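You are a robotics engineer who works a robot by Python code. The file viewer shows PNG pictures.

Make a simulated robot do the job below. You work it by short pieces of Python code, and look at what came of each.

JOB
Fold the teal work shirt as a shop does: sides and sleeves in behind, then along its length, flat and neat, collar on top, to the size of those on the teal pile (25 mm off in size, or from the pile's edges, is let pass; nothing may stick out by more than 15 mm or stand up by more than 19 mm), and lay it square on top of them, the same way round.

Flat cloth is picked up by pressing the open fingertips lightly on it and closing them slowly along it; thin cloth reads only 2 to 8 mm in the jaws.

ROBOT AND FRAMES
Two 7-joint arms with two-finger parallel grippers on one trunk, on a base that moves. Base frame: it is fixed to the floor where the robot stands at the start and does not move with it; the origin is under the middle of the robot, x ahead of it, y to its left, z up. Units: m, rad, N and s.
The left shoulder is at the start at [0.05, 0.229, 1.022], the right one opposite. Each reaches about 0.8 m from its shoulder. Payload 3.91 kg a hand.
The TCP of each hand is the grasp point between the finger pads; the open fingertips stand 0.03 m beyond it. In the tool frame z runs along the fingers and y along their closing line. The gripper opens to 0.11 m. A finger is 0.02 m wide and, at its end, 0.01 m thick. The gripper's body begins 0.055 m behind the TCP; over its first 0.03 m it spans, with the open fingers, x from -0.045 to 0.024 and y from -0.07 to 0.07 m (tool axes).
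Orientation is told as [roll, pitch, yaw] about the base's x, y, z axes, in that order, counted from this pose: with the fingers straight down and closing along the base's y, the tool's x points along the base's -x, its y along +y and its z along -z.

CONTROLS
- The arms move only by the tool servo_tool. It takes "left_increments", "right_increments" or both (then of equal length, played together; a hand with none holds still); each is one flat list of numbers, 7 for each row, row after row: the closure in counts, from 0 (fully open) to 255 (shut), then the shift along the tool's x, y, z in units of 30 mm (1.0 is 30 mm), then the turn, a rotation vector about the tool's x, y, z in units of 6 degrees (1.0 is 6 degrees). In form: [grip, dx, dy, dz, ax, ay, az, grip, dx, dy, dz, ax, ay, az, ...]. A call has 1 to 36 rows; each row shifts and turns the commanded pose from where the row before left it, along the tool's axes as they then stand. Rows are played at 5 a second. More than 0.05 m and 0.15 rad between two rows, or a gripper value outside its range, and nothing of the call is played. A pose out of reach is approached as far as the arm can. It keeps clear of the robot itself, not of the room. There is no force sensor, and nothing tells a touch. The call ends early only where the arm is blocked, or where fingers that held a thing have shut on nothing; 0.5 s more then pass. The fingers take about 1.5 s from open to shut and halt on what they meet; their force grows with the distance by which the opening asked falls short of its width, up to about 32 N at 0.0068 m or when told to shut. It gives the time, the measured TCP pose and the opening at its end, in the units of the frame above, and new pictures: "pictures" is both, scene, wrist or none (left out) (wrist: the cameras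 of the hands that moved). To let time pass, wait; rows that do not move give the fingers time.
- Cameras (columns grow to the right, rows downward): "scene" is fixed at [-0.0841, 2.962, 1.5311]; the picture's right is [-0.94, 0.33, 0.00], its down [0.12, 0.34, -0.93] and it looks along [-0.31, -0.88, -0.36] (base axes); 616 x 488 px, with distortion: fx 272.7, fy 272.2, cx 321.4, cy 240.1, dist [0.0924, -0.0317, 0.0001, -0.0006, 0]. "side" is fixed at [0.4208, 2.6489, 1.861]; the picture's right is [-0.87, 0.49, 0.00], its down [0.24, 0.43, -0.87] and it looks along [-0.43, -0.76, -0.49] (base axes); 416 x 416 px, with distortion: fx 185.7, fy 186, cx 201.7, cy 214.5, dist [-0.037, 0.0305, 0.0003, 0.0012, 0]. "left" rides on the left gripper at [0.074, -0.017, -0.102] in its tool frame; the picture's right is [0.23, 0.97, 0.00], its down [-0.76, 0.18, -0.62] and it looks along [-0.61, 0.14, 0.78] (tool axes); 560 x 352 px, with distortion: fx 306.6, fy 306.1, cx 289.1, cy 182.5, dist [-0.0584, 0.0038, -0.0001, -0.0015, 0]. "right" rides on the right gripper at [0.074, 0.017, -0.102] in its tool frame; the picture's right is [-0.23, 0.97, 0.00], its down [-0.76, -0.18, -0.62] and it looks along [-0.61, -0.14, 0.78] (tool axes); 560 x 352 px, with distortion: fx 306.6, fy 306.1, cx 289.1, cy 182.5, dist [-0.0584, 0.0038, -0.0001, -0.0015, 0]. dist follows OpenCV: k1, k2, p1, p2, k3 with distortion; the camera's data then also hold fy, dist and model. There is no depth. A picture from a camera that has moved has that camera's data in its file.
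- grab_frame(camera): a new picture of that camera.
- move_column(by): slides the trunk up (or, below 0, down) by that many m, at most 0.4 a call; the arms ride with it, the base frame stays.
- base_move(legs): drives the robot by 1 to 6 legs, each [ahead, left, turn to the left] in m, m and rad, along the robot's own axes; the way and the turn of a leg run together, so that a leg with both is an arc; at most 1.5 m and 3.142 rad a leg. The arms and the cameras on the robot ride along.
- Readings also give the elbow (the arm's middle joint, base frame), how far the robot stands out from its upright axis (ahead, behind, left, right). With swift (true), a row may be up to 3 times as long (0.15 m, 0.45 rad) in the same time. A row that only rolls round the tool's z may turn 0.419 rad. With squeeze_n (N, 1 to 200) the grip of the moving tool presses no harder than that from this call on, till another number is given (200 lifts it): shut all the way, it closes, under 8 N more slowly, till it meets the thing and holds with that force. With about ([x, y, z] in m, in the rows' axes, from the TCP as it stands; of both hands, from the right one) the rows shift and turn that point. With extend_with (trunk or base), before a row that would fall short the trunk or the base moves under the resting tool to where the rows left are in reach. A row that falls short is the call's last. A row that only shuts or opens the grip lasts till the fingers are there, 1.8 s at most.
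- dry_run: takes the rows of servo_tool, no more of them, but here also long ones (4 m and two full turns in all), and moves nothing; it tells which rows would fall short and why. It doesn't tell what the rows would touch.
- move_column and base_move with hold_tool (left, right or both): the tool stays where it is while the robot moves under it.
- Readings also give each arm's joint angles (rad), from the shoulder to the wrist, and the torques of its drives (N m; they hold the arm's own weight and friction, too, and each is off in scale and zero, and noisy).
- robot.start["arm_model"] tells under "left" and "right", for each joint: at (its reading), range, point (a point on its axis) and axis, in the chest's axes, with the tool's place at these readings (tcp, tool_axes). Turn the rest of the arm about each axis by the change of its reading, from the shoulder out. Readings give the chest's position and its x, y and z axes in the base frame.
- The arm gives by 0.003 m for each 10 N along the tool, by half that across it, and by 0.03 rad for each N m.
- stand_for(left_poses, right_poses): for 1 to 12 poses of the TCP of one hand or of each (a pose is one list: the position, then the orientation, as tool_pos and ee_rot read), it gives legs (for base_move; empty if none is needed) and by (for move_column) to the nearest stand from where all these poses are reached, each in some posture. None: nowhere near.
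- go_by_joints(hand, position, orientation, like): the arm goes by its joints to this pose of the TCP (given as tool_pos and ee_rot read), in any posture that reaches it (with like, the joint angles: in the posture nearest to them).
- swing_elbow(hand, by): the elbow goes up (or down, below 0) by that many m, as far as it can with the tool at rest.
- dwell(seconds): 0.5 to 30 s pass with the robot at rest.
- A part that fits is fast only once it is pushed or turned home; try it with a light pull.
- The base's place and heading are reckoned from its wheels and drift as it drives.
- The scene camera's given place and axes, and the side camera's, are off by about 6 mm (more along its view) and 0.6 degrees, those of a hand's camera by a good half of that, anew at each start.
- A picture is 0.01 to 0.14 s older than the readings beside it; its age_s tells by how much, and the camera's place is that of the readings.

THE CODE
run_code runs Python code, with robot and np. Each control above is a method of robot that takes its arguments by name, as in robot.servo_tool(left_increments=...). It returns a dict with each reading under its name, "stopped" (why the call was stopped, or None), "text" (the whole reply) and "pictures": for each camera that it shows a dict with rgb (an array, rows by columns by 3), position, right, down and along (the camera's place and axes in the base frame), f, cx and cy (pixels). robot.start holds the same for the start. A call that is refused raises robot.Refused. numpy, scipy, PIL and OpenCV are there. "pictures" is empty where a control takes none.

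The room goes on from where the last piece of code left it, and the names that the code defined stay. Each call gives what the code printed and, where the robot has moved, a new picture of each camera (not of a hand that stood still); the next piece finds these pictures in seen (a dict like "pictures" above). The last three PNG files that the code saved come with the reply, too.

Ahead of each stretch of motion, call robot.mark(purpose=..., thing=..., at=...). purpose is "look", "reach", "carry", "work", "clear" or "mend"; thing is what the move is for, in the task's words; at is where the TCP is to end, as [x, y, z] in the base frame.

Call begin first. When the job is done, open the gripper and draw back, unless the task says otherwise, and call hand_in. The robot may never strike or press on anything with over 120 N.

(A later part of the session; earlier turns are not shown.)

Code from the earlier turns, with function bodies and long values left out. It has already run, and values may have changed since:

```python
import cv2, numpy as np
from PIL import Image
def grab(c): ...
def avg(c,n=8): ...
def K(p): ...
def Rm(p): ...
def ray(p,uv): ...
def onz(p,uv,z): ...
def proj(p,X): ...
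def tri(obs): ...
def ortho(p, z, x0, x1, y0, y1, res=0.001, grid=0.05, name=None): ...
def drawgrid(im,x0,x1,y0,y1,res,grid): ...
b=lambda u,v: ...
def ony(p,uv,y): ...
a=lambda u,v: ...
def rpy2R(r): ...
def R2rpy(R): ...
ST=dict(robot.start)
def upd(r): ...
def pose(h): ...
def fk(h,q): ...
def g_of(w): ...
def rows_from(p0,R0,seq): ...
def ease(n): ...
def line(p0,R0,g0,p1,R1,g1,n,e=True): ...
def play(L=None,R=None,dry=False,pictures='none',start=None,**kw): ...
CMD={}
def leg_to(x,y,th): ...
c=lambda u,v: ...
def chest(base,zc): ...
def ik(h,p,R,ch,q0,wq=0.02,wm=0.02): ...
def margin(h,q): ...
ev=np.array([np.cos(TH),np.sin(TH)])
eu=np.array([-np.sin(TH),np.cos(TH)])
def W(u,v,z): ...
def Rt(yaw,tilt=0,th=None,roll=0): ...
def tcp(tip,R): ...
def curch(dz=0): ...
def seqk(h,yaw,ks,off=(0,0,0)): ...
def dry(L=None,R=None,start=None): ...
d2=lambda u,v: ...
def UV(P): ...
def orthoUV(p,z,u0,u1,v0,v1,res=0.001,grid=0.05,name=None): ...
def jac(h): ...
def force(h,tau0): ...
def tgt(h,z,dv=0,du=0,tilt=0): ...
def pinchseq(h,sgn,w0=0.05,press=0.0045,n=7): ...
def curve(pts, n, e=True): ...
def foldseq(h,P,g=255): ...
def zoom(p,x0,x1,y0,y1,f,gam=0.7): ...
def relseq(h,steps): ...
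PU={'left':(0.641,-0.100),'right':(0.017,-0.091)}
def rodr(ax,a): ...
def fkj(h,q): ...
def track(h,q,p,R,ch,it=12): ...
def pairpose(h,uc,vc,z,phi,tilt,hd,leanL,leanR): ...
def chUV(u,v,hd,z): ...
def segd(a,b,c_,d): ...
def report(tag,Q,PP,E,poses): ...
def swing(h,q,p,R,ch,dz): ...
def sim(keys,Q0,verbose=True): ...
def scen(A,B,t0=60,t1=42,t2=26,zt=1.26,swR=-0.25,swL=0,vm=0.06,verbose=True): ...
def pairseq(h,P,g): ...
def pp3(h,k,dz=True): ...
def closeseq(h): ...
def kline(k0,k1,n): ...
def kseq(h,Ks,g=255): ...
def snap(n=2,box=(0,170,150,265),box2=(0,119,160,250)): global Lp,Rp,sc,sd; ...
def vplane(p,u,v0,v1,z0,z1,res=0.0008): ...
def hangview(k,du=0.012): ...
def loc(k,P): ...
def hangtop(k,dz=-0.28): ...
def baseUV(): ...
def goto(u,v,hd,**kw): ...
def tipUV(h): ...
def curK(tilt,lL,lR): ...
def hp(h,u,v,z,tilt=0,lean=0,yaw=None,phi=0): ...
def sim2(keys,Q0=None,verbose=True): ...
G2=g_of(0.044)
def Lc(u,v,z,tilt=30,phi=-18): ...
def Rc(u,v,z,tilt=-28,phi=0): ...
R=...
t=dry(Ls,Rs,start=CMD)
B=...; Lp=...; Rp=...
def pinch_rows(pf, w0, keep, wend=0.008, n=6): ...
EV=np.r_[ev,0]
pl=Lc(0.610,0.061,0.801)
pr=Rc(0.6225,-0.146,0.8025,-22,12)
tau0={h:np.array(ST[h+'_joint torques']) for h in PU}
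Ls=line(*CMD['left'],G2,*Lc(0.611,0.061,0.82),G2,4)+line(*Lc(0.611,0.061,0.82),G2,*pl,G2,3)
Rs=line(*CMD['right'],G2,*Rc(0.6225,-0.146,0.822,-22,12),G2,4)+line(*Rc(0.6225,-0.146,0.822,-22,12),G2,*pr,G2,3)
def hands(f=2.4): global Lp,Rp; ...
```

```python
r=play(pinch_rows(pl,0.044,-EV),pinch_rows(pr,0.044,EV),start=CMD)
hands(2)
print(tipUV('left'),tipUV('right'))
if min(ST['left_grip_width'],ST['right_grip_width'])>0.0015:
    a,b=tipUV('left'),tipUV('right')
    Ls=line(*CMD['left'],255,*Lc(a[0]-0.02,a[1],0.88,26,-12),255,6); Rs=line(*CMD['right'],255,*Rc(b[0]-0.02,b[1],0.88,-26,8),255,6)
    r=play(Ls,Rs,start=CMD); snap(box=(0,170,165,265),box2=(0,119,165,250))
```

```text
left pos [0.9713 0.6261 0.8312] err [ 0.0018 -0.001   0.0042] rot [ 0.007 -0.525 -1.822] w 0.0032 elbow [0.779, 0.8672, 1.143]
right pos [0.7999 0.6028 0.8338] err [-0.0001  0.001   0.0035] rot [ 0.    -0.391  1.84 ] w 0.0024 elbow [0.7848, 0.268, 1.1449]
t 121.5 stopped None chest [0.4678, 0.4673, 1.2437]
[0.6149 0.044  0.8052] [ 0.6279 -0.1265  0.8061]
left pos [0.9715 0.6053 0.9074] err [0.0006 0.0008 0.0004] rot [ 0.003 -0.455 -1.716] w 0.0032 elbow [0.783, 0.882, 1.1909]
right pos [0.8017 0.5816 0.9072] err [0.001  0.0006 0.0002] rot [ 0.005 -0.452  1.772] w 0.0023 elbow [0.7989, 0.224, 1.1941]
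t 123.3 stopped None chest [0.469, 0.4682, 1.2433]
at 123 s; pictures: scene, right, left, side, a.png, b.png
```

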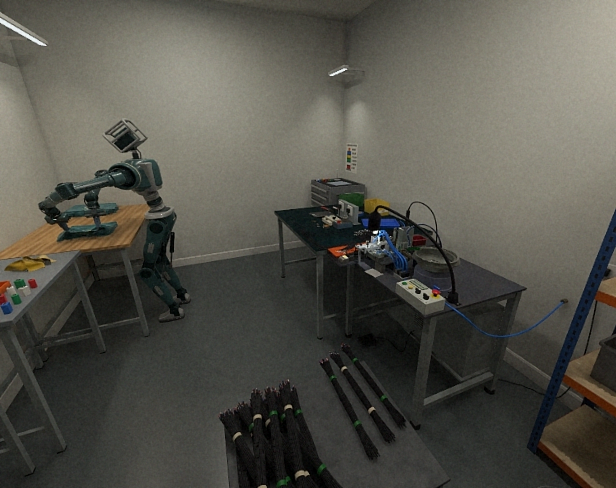

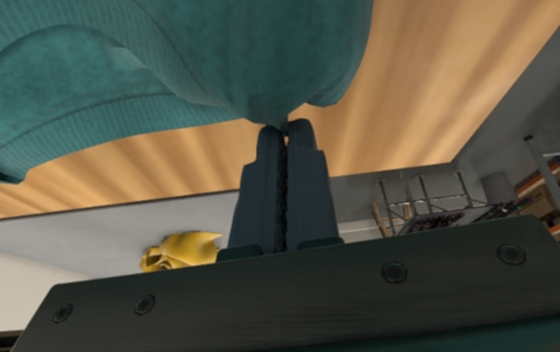

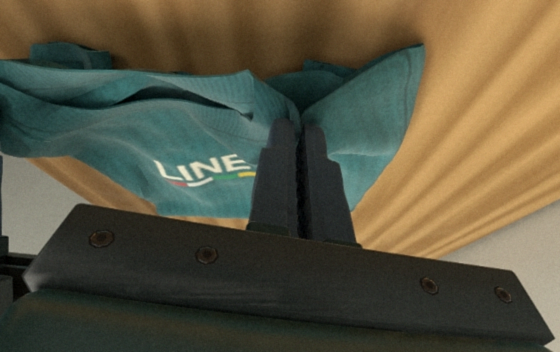

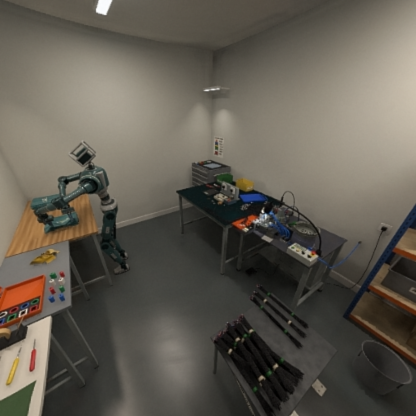

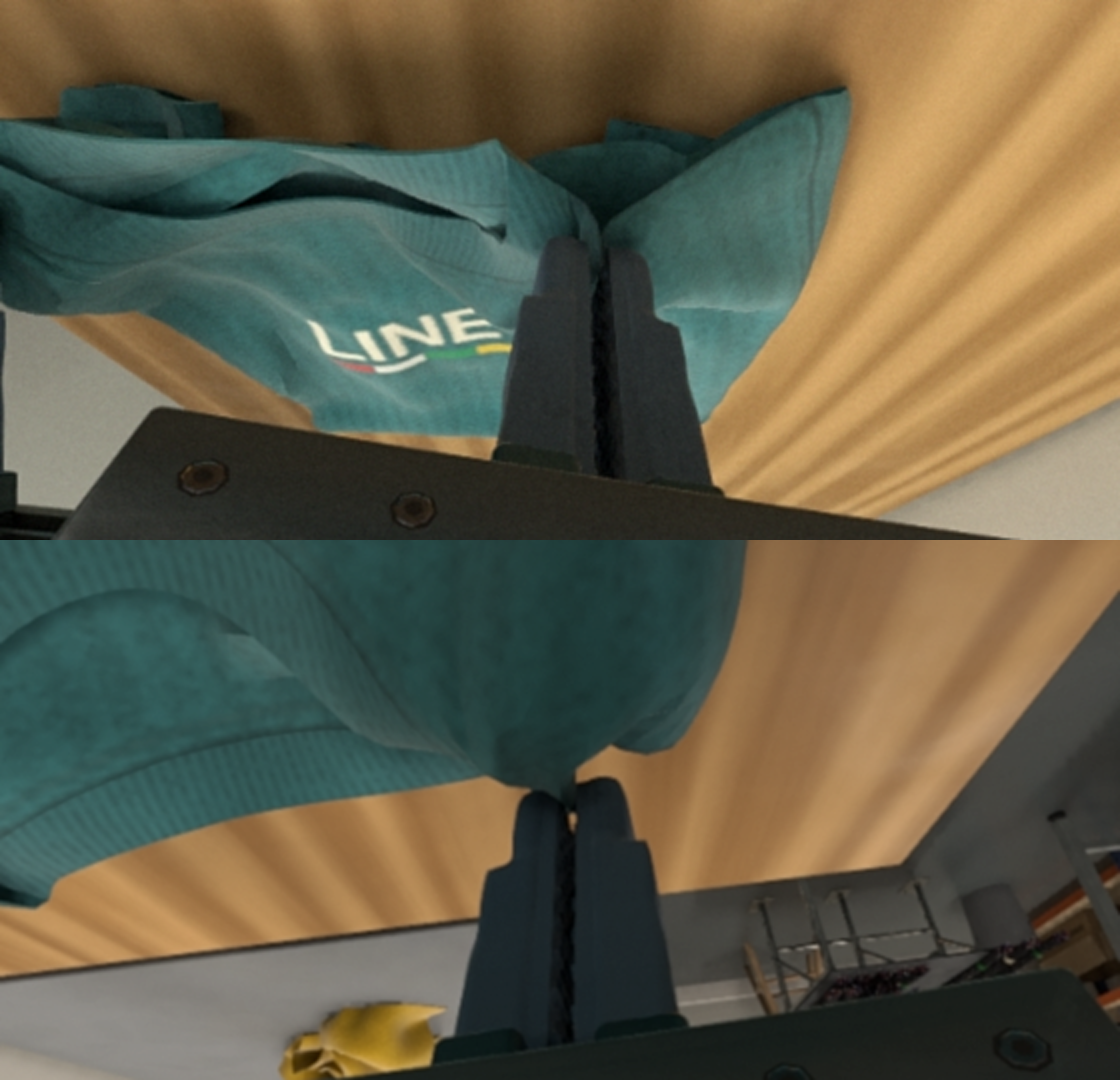

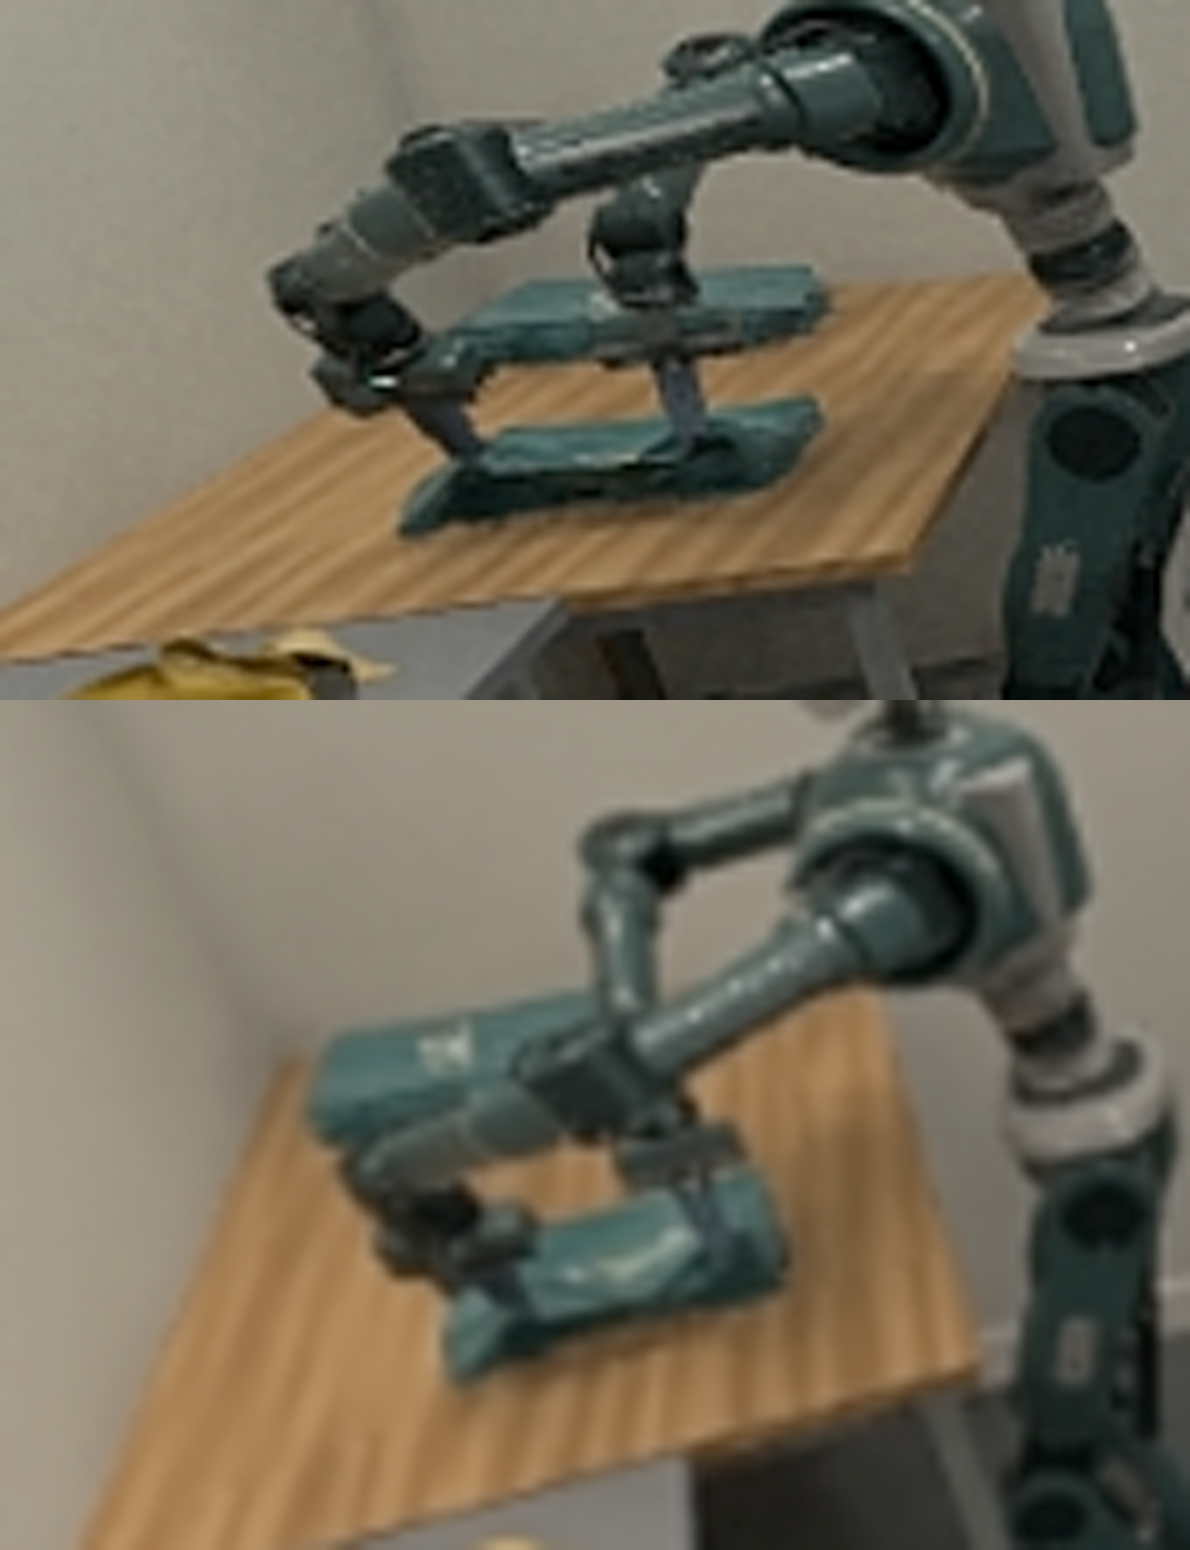

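```python
vL,vR=0.044,-0.1265
P=curve([(0.595,0.88,26,-26),(0.545,0.98,22,-30),(0.445,1.065,15,-35)],10)
Ls=[(*Lc(u,vL,z,tl,-8),255) for u,z,tl,tr in P]; Rs=[(*Rc(u+0.013,vR,z,tr,5),255) for u,z,tl,tr in P]
t=dry(Ls,Rs,start=CMD); print(t)
if t.startswith('every'):
    r=play(Ls,Rs,start=CMD)
    snap(box=(0,170,150,265),box2=(0,119,160,250))
```

```text
every row is in reach
left pos [0.9791 0.4499 1.0947] err [0.0002 0.0003 0.0007] rot [ 0.002 -0.263 -1.649] w 0.0032 elbow [0.8421, 0.7652, 1.2901]
right pos [0.8102 0.4278 1.0902] err [0.0003 0.0005 0.0006] rot [-0.005 -0.609  1.723] w 0.0023 elbow [0.7291, 0.0371, 1.273]
t 125.8 stopped None chest [0.4688, 0.4678, 1.2401]
at 126 s; pictures: scene, right, left, side, a.png, b.png
```

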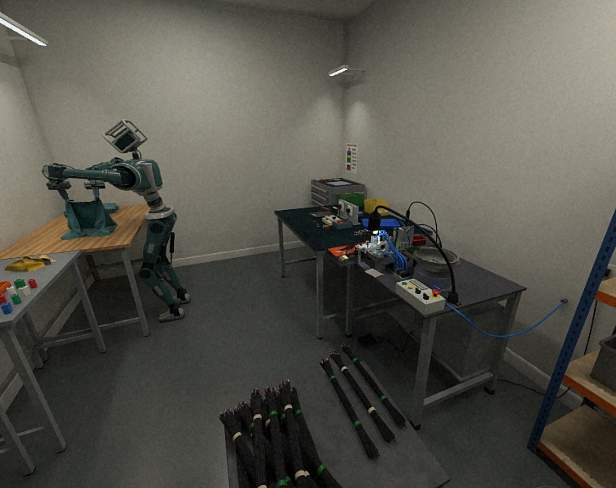

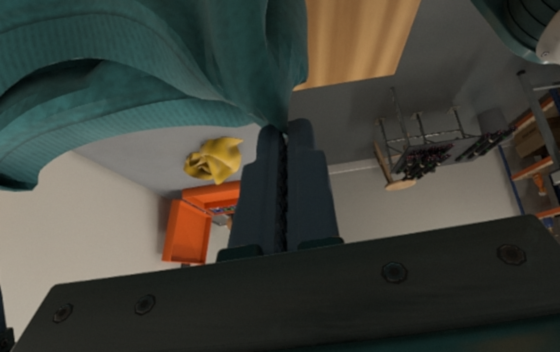

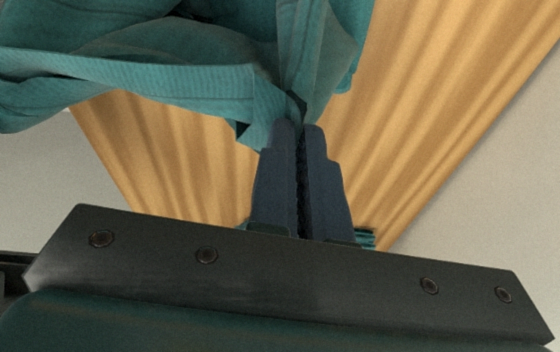

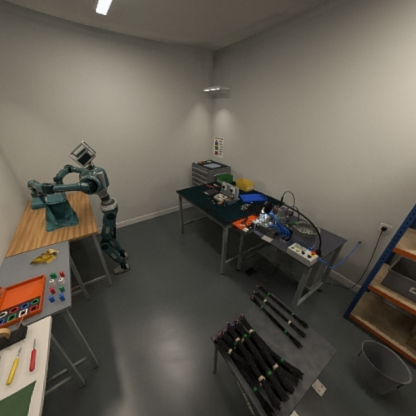

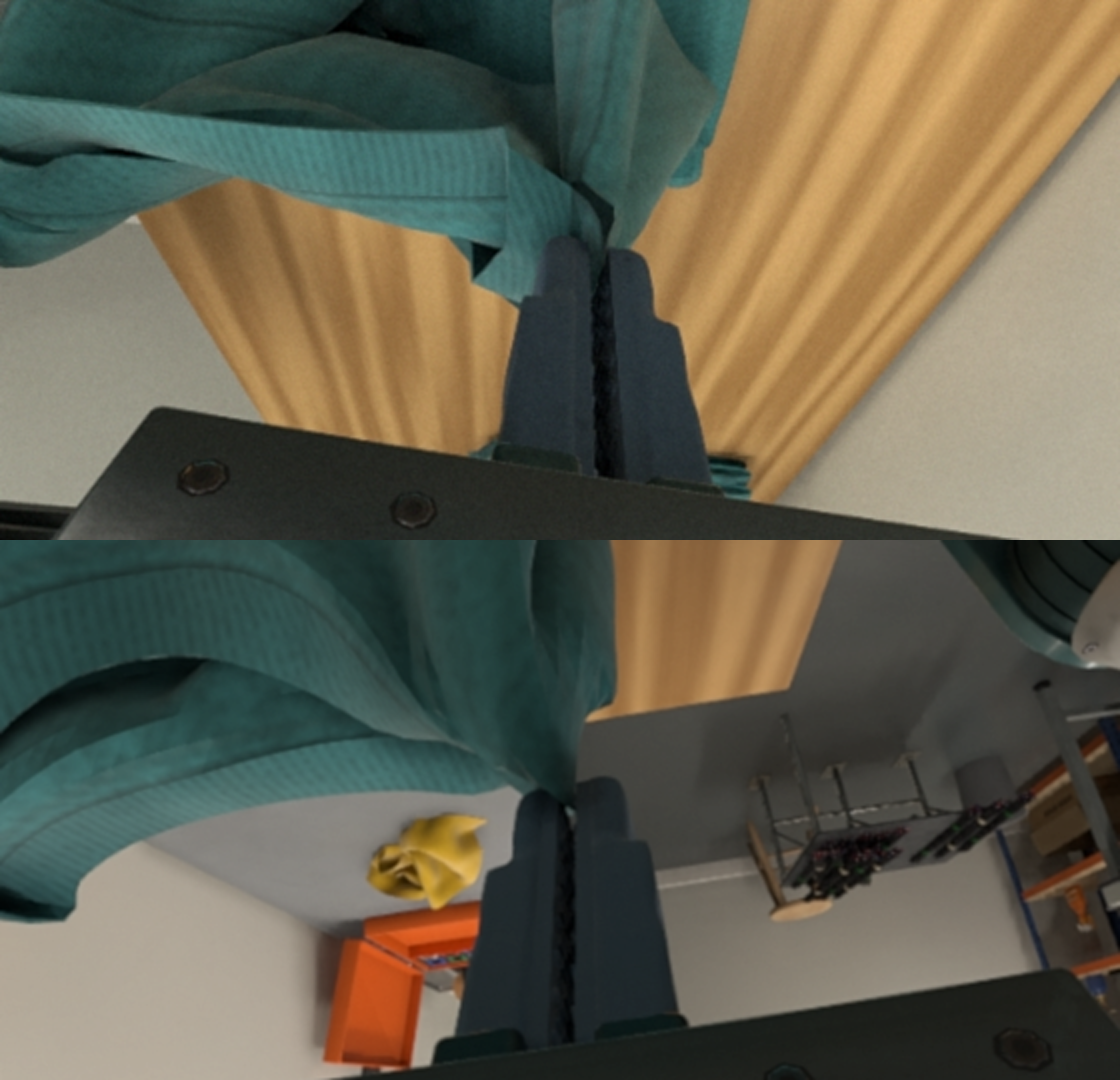

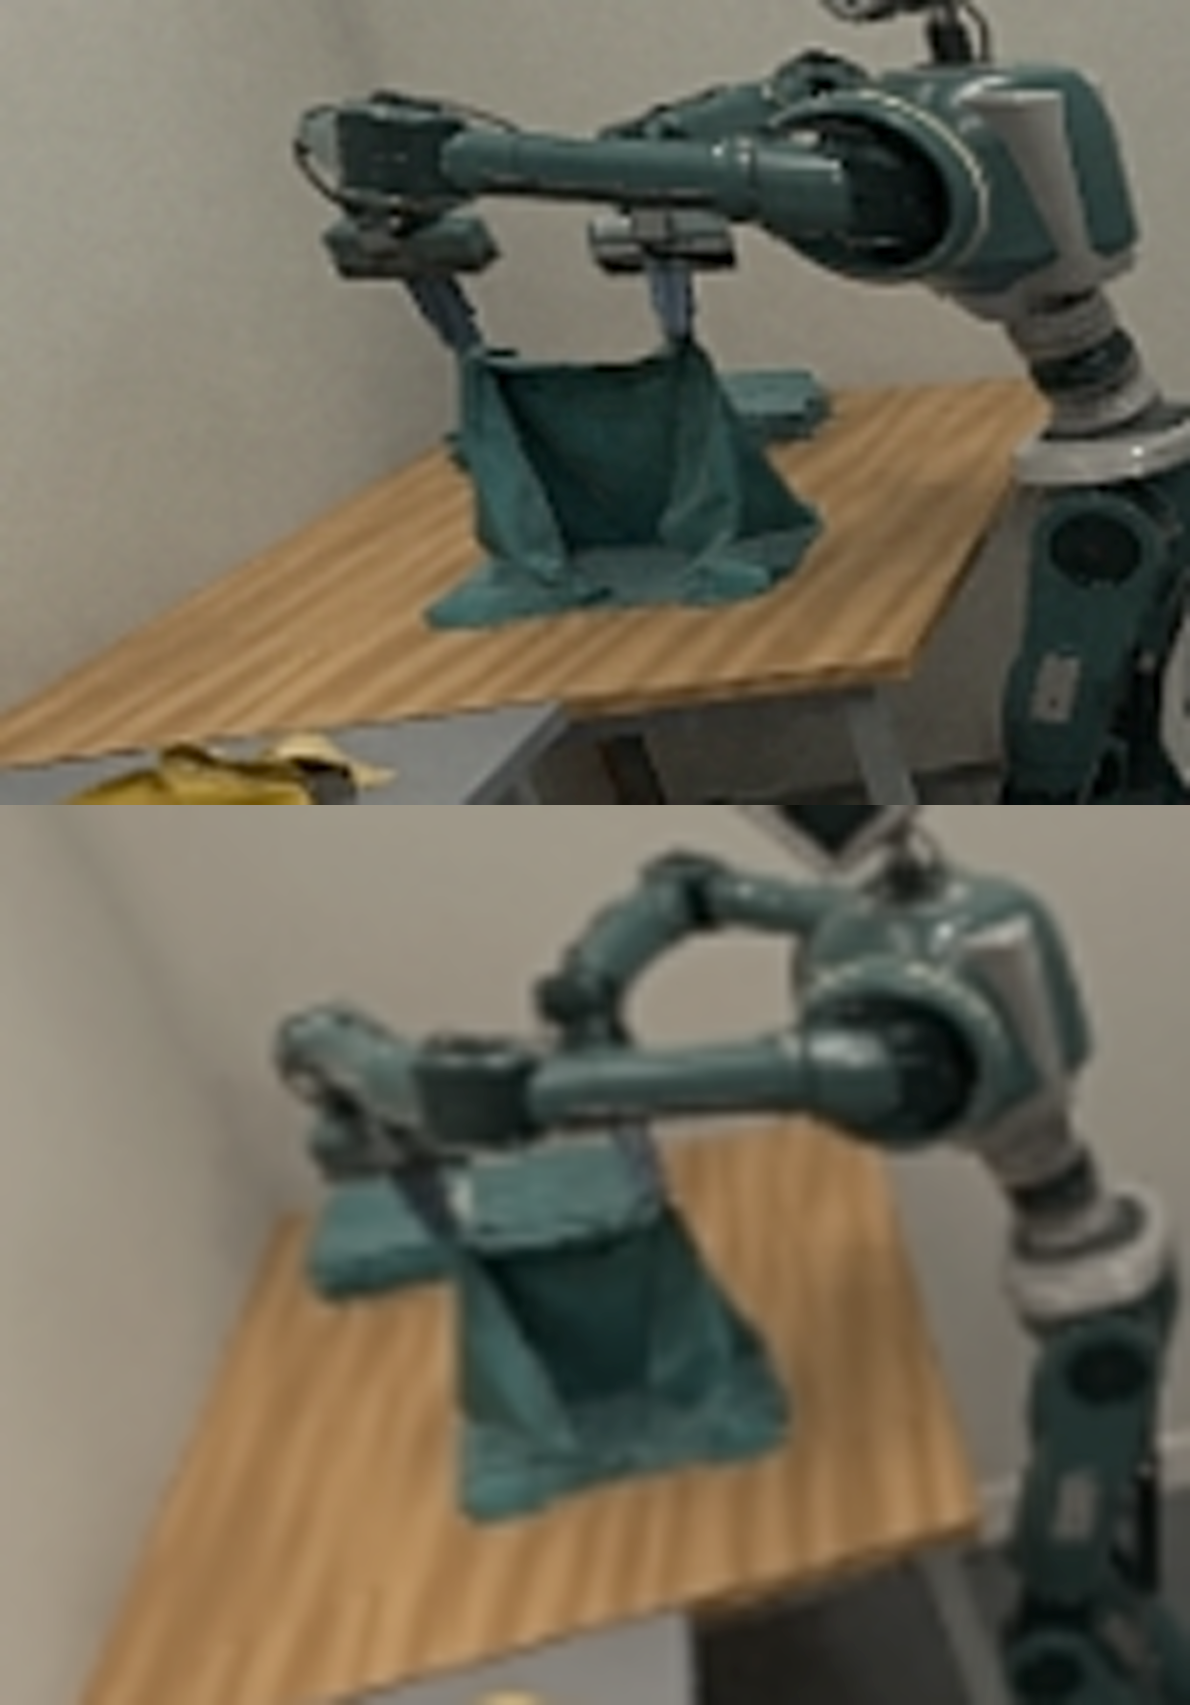

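```python
import inspect
print(baseUV(), tipUV('left'), tipUV('right'))
print({k:(v if k not in ('text','pictures') else None) for k,v in ST.items()})
snap(4)
```

```text
[  0.5025  -0.463  -10.1735   1.2401] [0.4452 0.0442 1.0657] [ 0.4585 -0.1261  1.0656]
{'stopped': None, 'text': None, 't': 125.8, 'left_tool_pos': [0.9791, 0.4499, 1.0947], 'left_ee_rot': [0.002, -0.263, -1.649], 'left_grip_width': 0.0032, 'left_joint angles': [1.752, 0.422, -1.712, 1.473, 1.871, -1.29, -0.522], 'left_joint torques': [12.58, 0.51, 5.57, -0.86, 0.13, 0.3, -0.05], 'left_elbow': [0.8421, 0.7652, 1.2901], 'right_tool_pos': [0.8102, 0.4278, 1.0902], 'right_ee_rot': [-0.005, -0.609, 1.723], 'right_grip_width': 0.0023, 'right_joint angles': [1.709, 0.641, -1.702, 2.077, 1.929, -0.923, -0.518], 'right_joint torques': [11.52, -0.28, 5.76, 0.24, 0.14, 0.52, 0.03], 'right_elbow': [0.7291, 0.0371, 1.273], 'trunk travel left (down, up)': [-0.463, 0.04], 'robot x, y, heading': [0.4698, 0.4674, -0.115], 'stands out': [0.57, 0.3, 0.4, 0.46], 'chest position': [0.4688, 0.4678, 1.2401], 'chest axes': [[0.9933, -0.1153, 0.0], [0.1153, 0.9933, 0.0001], [0.0, -0.0001, 1.0]], 'pictures': None, 'arm_model': {'left': {'at': [-0.32777, 2.17189, 0.53913, 1.64009, 2.15112, -1.66138, 0.35814], 'range': [[-1.15192, 2.96706], [-0.40143, 2.56563], [-2.56563, 2.56563], [0.03491, 2.51327], [-2.86234, 2.86234], [-2.00713, 2.00713], [-3.00197, 3.00197]], 'point': [[0.05, 0.1646, 0.0], [0.05, 0.229, 0.0], [0.0669, 0.3057, 0.0498], [0.1254, 0.4789, 0.1685], [0.22, 0.4616, 0.1877], [0.4105, 0.3909, 0.2055], [0.4103, 0.3907, 0.1505]], 'axis': [[0.0, -1.0, 0.0], [0.9467, 0.0, -0.322], [-0.1821, -0.8247, -0.5354], [0.2581, 0.4853, -0.8354], [-0.9339, 0.3467, -0.0871], [-0.3484, -0.9373, 0.0042], [0.0045, 0.0028, 1.0]], 'slides':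 [False, False, False, False, False, False, False], 'tcp': [0.4097, 0.3904, 0.0155], 'tool_axes': [[-1.0, -0.0022, 0.0045], [-0.0022, 1.0, -0.0028], [-0.0045, -0.0028, -1.0]]}, 'right': {'at': [2.27521, 0.24801, -1.59139, 1.59383, -0.88418, 1.69908, -1.75214], 'range': [[-1.15192, 2.96706], [-0.40143, 2.56563], [-2.56563, 2.56563], [0.03491, 2.51327], [-2.86234, 2.86234], [-2.00713, 2.00713], [-3.00197, 3.00197]], 'point': [[0.05, -0.1646, 0.0], [0.05, -0.229, 0.0], [0.1187, -0.2518, 0.0584], [0.283, -0.2857, 0.1975], [0.3155, -0.1966, 0.2224], [0.3529, 0.0022, 0.2487], [0.353, 0.0022, 0.1937]], 'axis': [[0.0, -1.0, 0.0], [0.6476, 0.0, -0.762], [0.7387, -0.2456, 0.6278], [-0.6436, 0.02, 0.7651], [0.1833, 0.9746, 0.1287], [-0.9827, 0.1853, -0.0029], [0.003, 0.0002, -1.0]], 'slides': [False, False, False, False, False, False, False], 'tcp': [0.3534, 0.0022, 0.0587], 'tool_axes': [[-1.0, 0.005, -0.003], [0.005, 1.0, 0.0003], [0.003, 0.0002, -1.0]]}}, "left joints allow a turn about the tool's z of": [2.443, -4.014], "right joints allow a turn about the tool's z of": [4.189, -2.443]}
at 126 s; pictures: a.png, b.png
```

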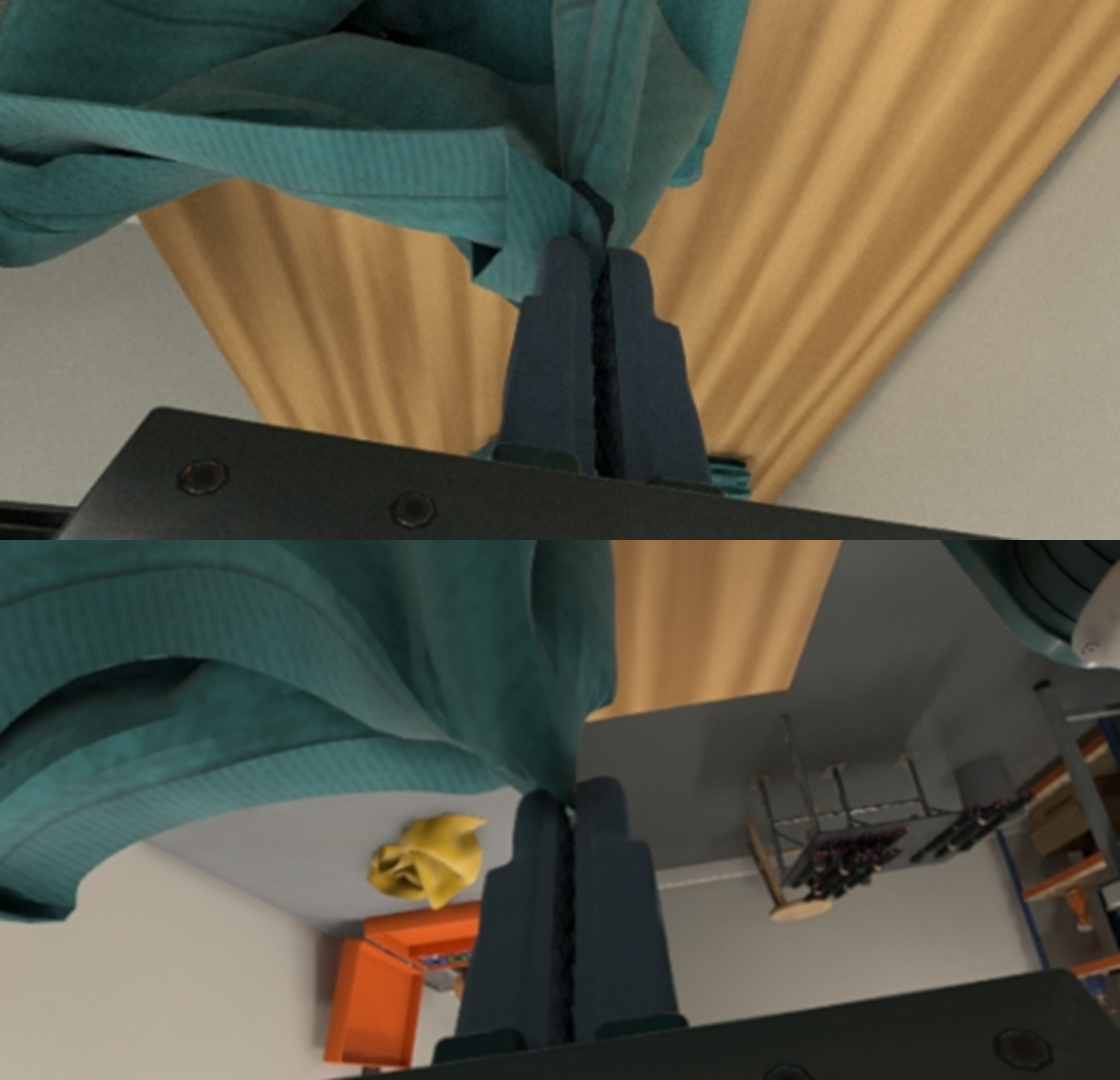

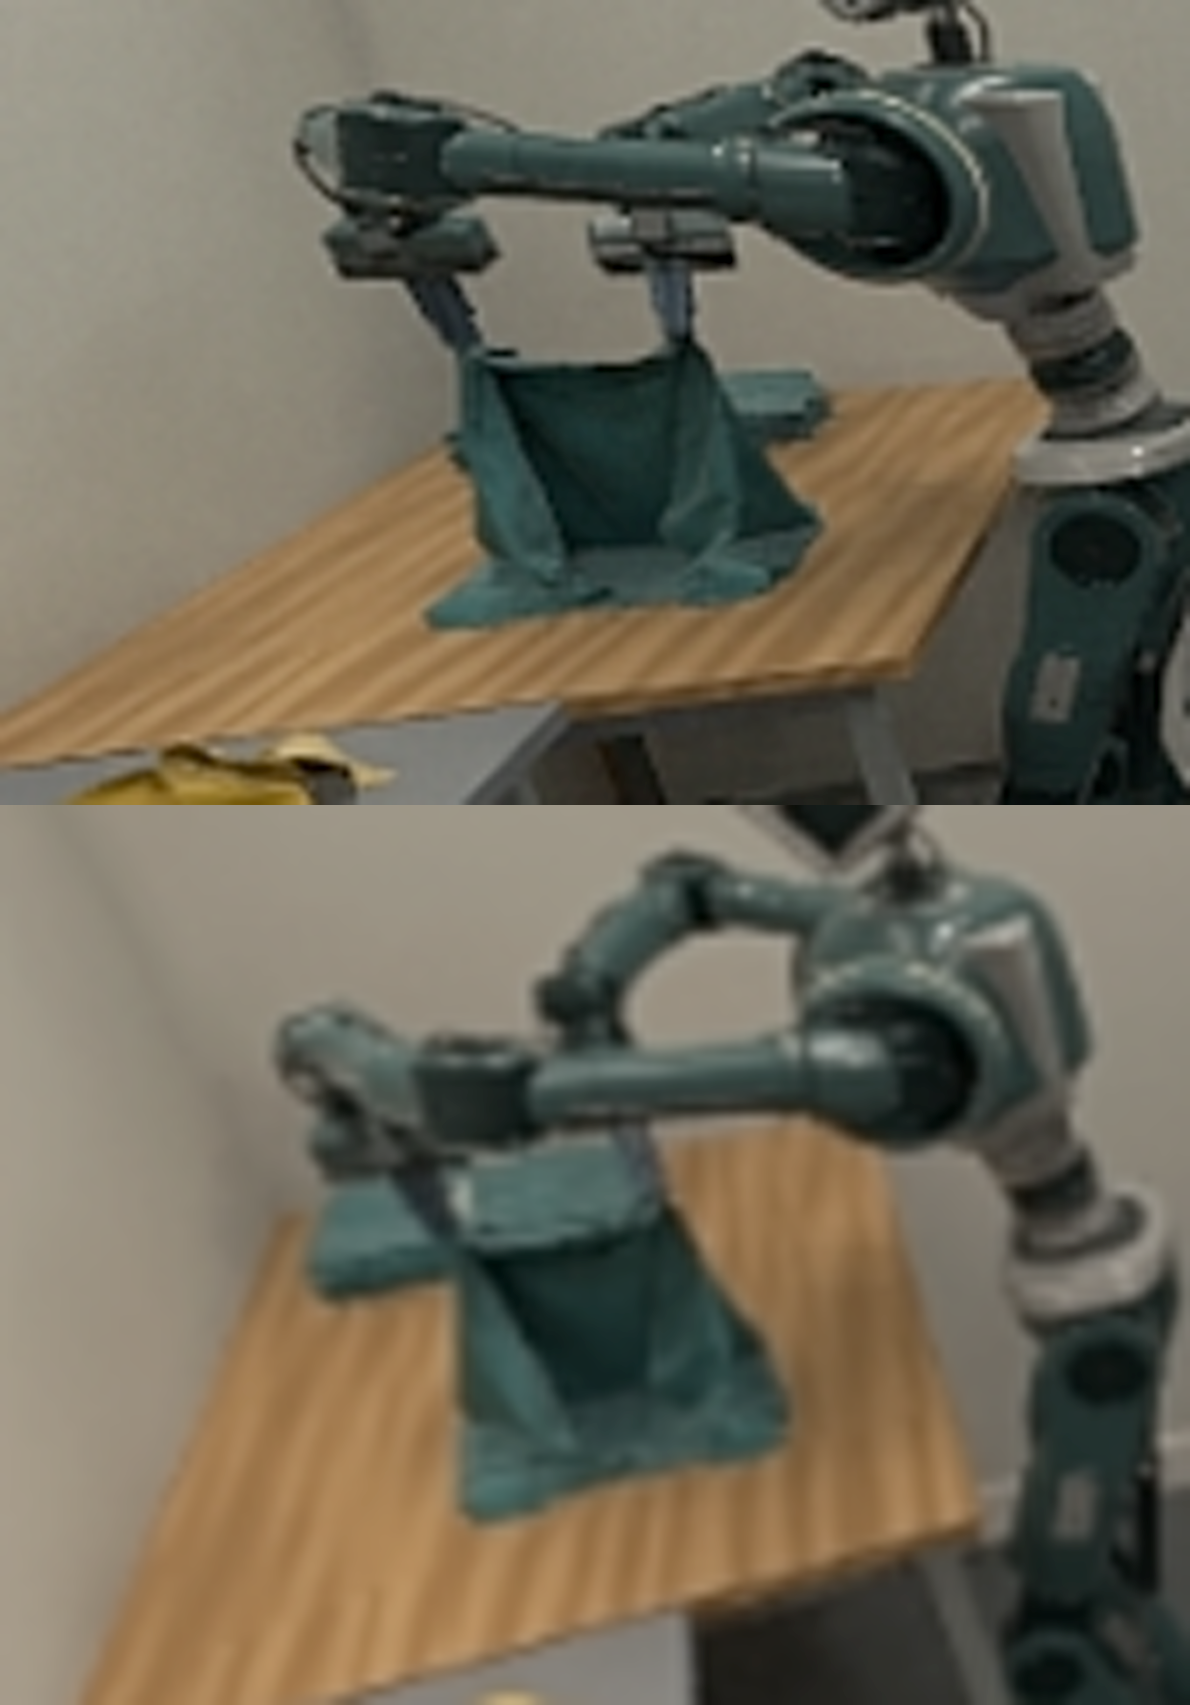

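```python
Q=sim2([('ride',None,None,(0.18,-0.463,-10,1.24)),('down',Lc(-0.025,0.044,0.85,12,-8),Rc(-0.012,-0.1265,0.85,-40,5),(0.18,-0.463,-10,1.24))])
robot.mark(purpose="mend",thing="teal work shirt",at=list(Lc(0.125,0.044,1.065,15,-8)[0]))
goto(0.18,-0.463,-10)
print(tipUV('left'),tipUV('right'),ST['left_grip_width'],ST['right_grip_width'])
snap(4)
```

```text
ride err 0.000 0.000 L [ 1.75  0.42 -1.71  1.47  1.87 -1.29 -0.52] R [ 1.71  0.64 -1.7   2.08  1.93 -0.92 -0.52] m 0.72 0.44 Relb [-0.27 -0.23  1.27] d 0.17
down err 0.000 0.000 L [ 1.32 -0.23 -1.84  0.62  1.74 -1.08 -0.71] R [ 1.2   0.94 -1.82  1.77  2.01 -0.78 -1.38] m 0.17 0.74 Relb [-0.32 -0.32  1.16] d 0.17
base [ 0.1754 -0.46   -9.816   1.2403] None t 129.8
[0.1216 0.0478 1.0655] [ 0.1338 -0.1225  1.065 ] 0.0032 0.0023
at 130 s; pictures: scene, right, left, side, a.png, b.png
```

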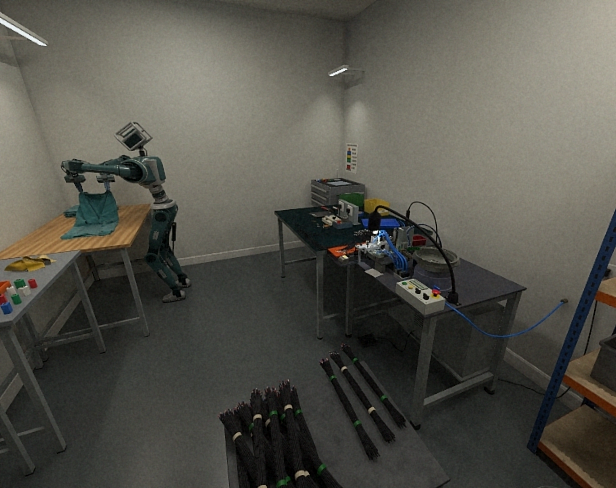

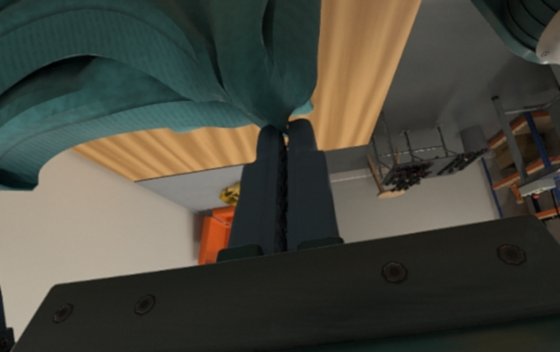

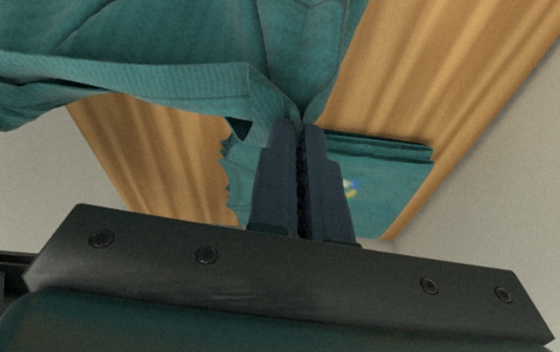

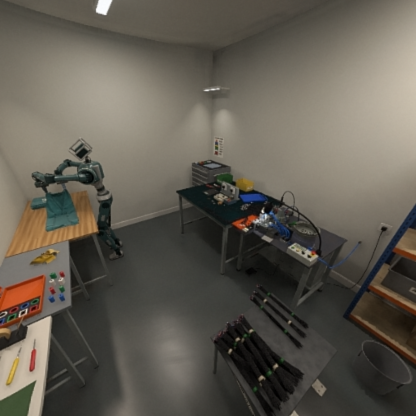

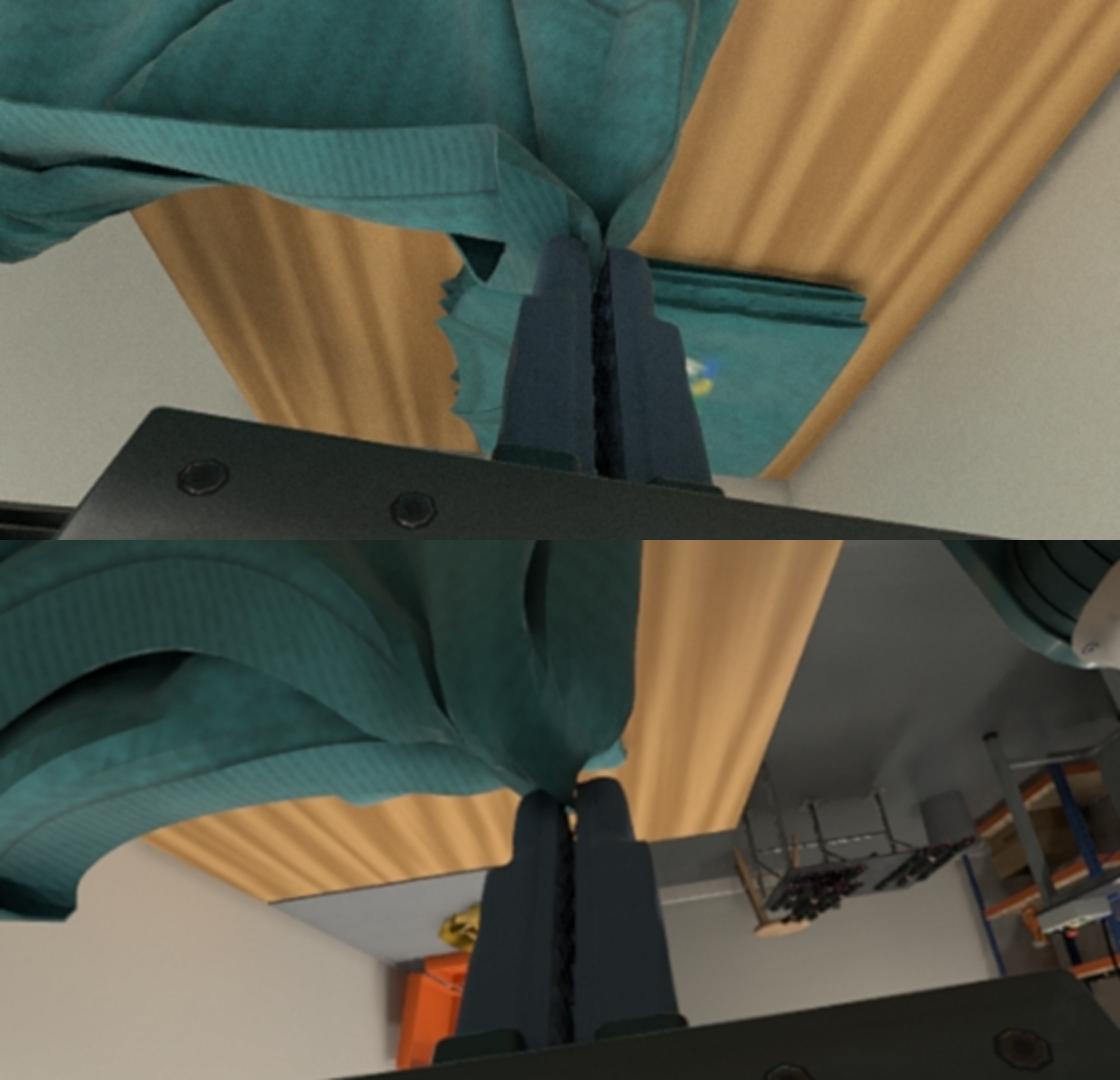

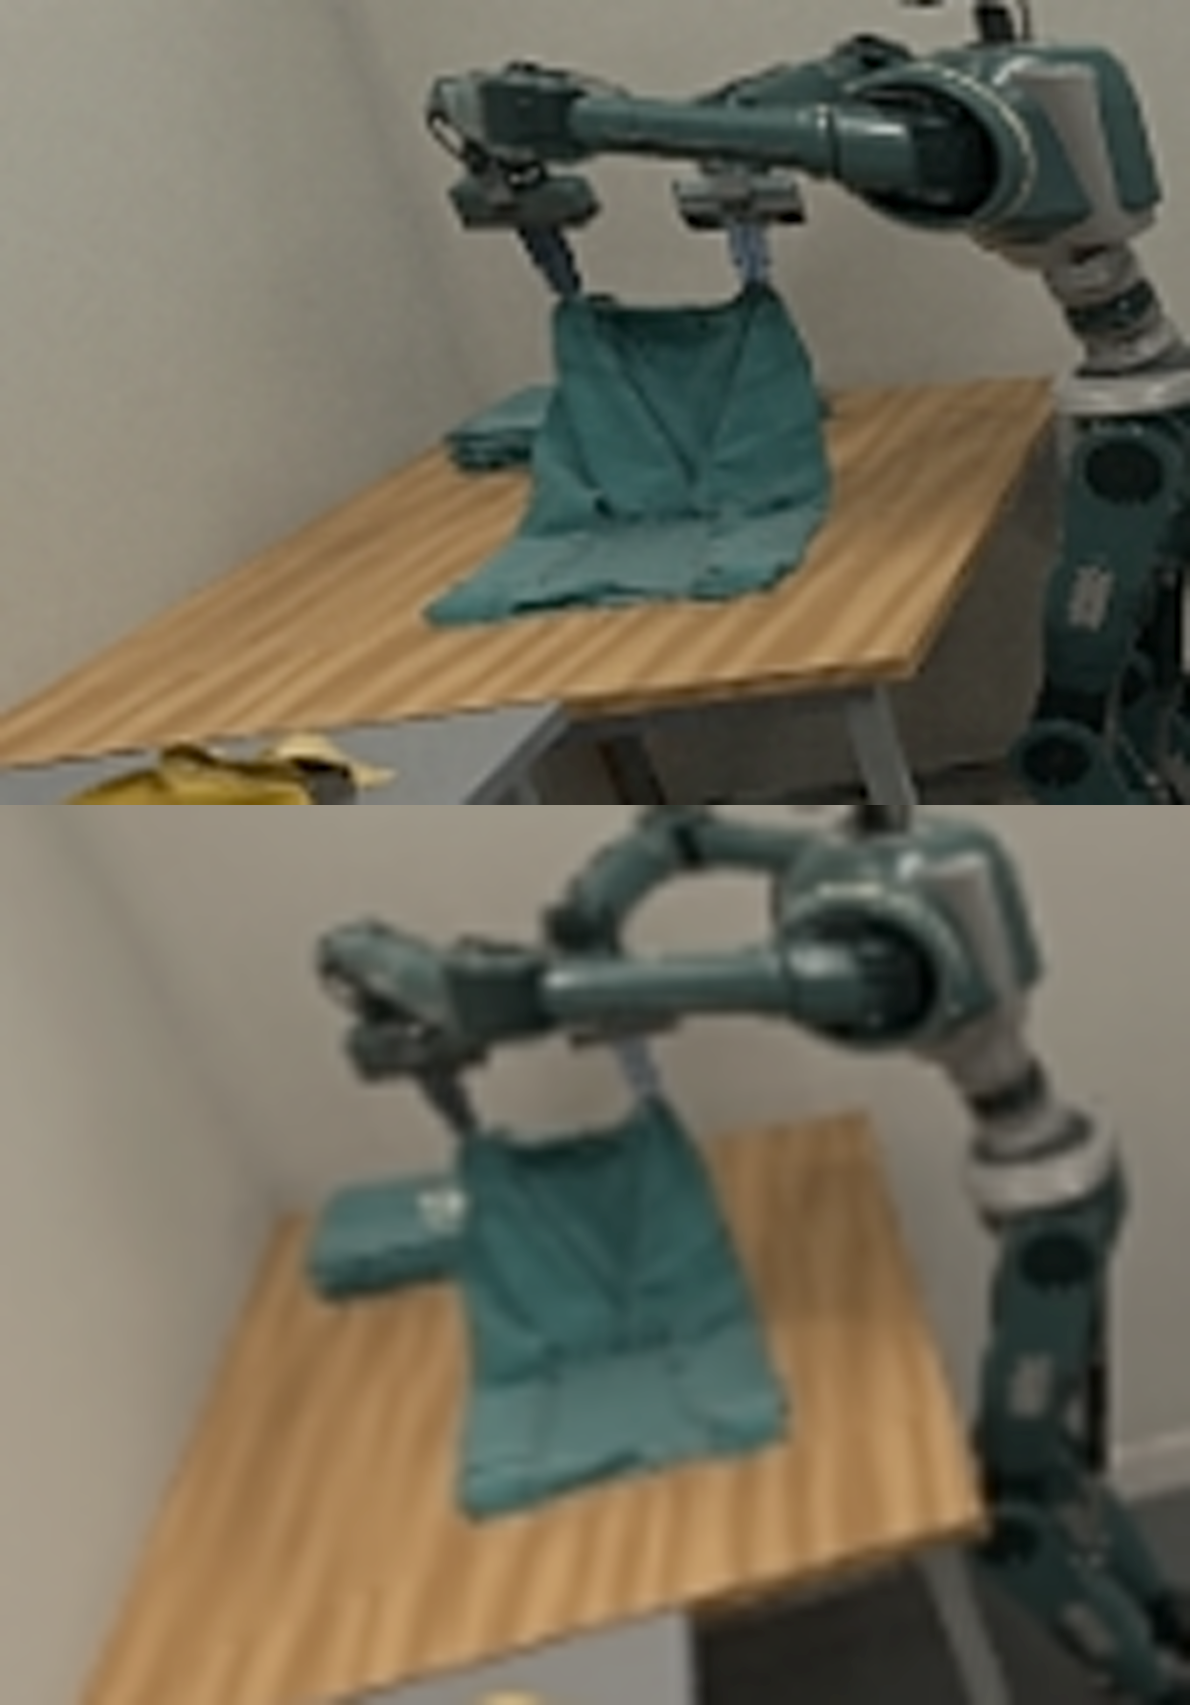

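```python
sc=avg('scene',10); sd=avg('side',10)
A=orthoUV(sc,0.802,-0.1,0.75,-0.3,0.25,0.001); B=orthoUV(sd,0.802,-0.1,0.75,-0.3,0.25,0.001)
Image.fromarray(np.vstack([A,B])).save('a.png')
Lp=avg('left',2)
Image.fromarray(zoom(Lp,0,560,0,352,2,0.8)).save('b.png')
```

```text
at 130 s; pictures: a.png, b.png
```

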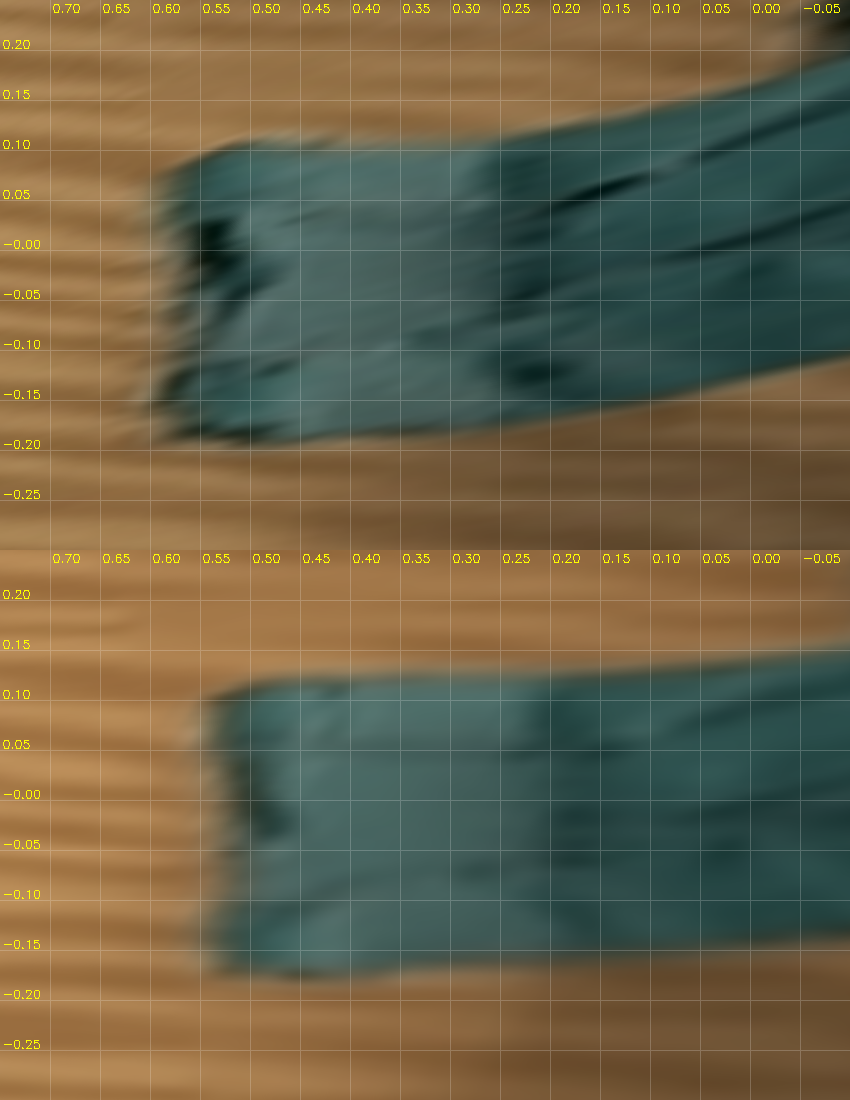

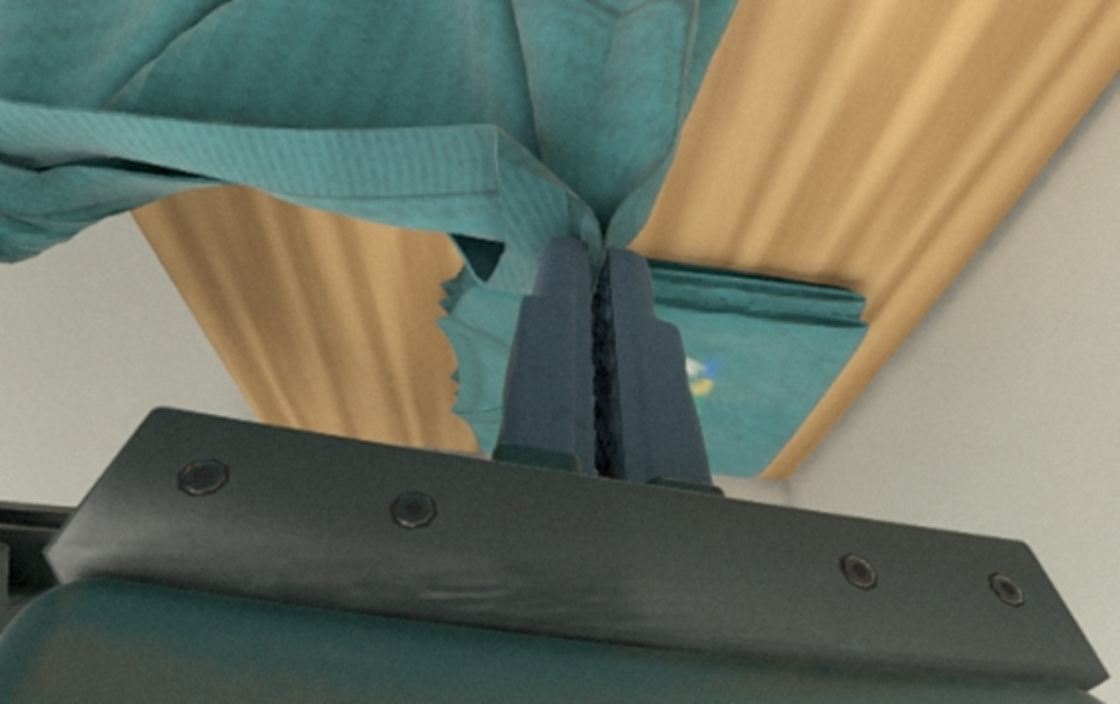

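```python
pL=curve([[0.1216,1.0655,15],[0.04,0.985,14],[-0.01,0.91,12],[-0.035,0.855,10]],14)
L=[(*Lc(u,0.0478+0.004*i/13,z,t,-8),255) for i,(u,z,t) in enumerate(pL)]
R=[(*Rc(u+0.0122-0.02*i/13,-0.1225,z,-35+(t-15),5),255) for i,(u,z,t) in enumerate(pL)]
t=dry(L,R,start=CMD); print(t)
if t.startswith('every'):
    robot.mark(purpose="mend",thing="teal work shirt",at=list(L[-1][0]))
    play(L,R,start=CMD)
    snap(4)
    A=orthoUV(sc,0.802,-0.2,0.75,-0.3,0.25,0.001); B=orthoUV(sd,0.802,-0.2,0.75,-0.3,0.25,0.001)
    Image.fromarray(np.vstack([A,B])).save('c.png')
```

```text
every row is in reach
left pos [ 1.0159 -0.0316  0.8844] err [-0.0004 -0.0001 -0.0001] rot [ 0.003 -0.18  -1.649] w 0.0032 elbow [0.8302, 0.2201, 1.1592]
right pos [ 0.8457 -0.0747  0.8786] err [ 0.0004 -0.0003  0.0006] rot [-0.004 -0.693  1.719] w 0.0023 elbow [0.6581, -0.3601, 1.1711]
t 133.6 stopped None chest [0.492, 0.1411, 1.2407]
at 134 s; pictures: scene, right, left, side, a.png, b.png, c.png
```

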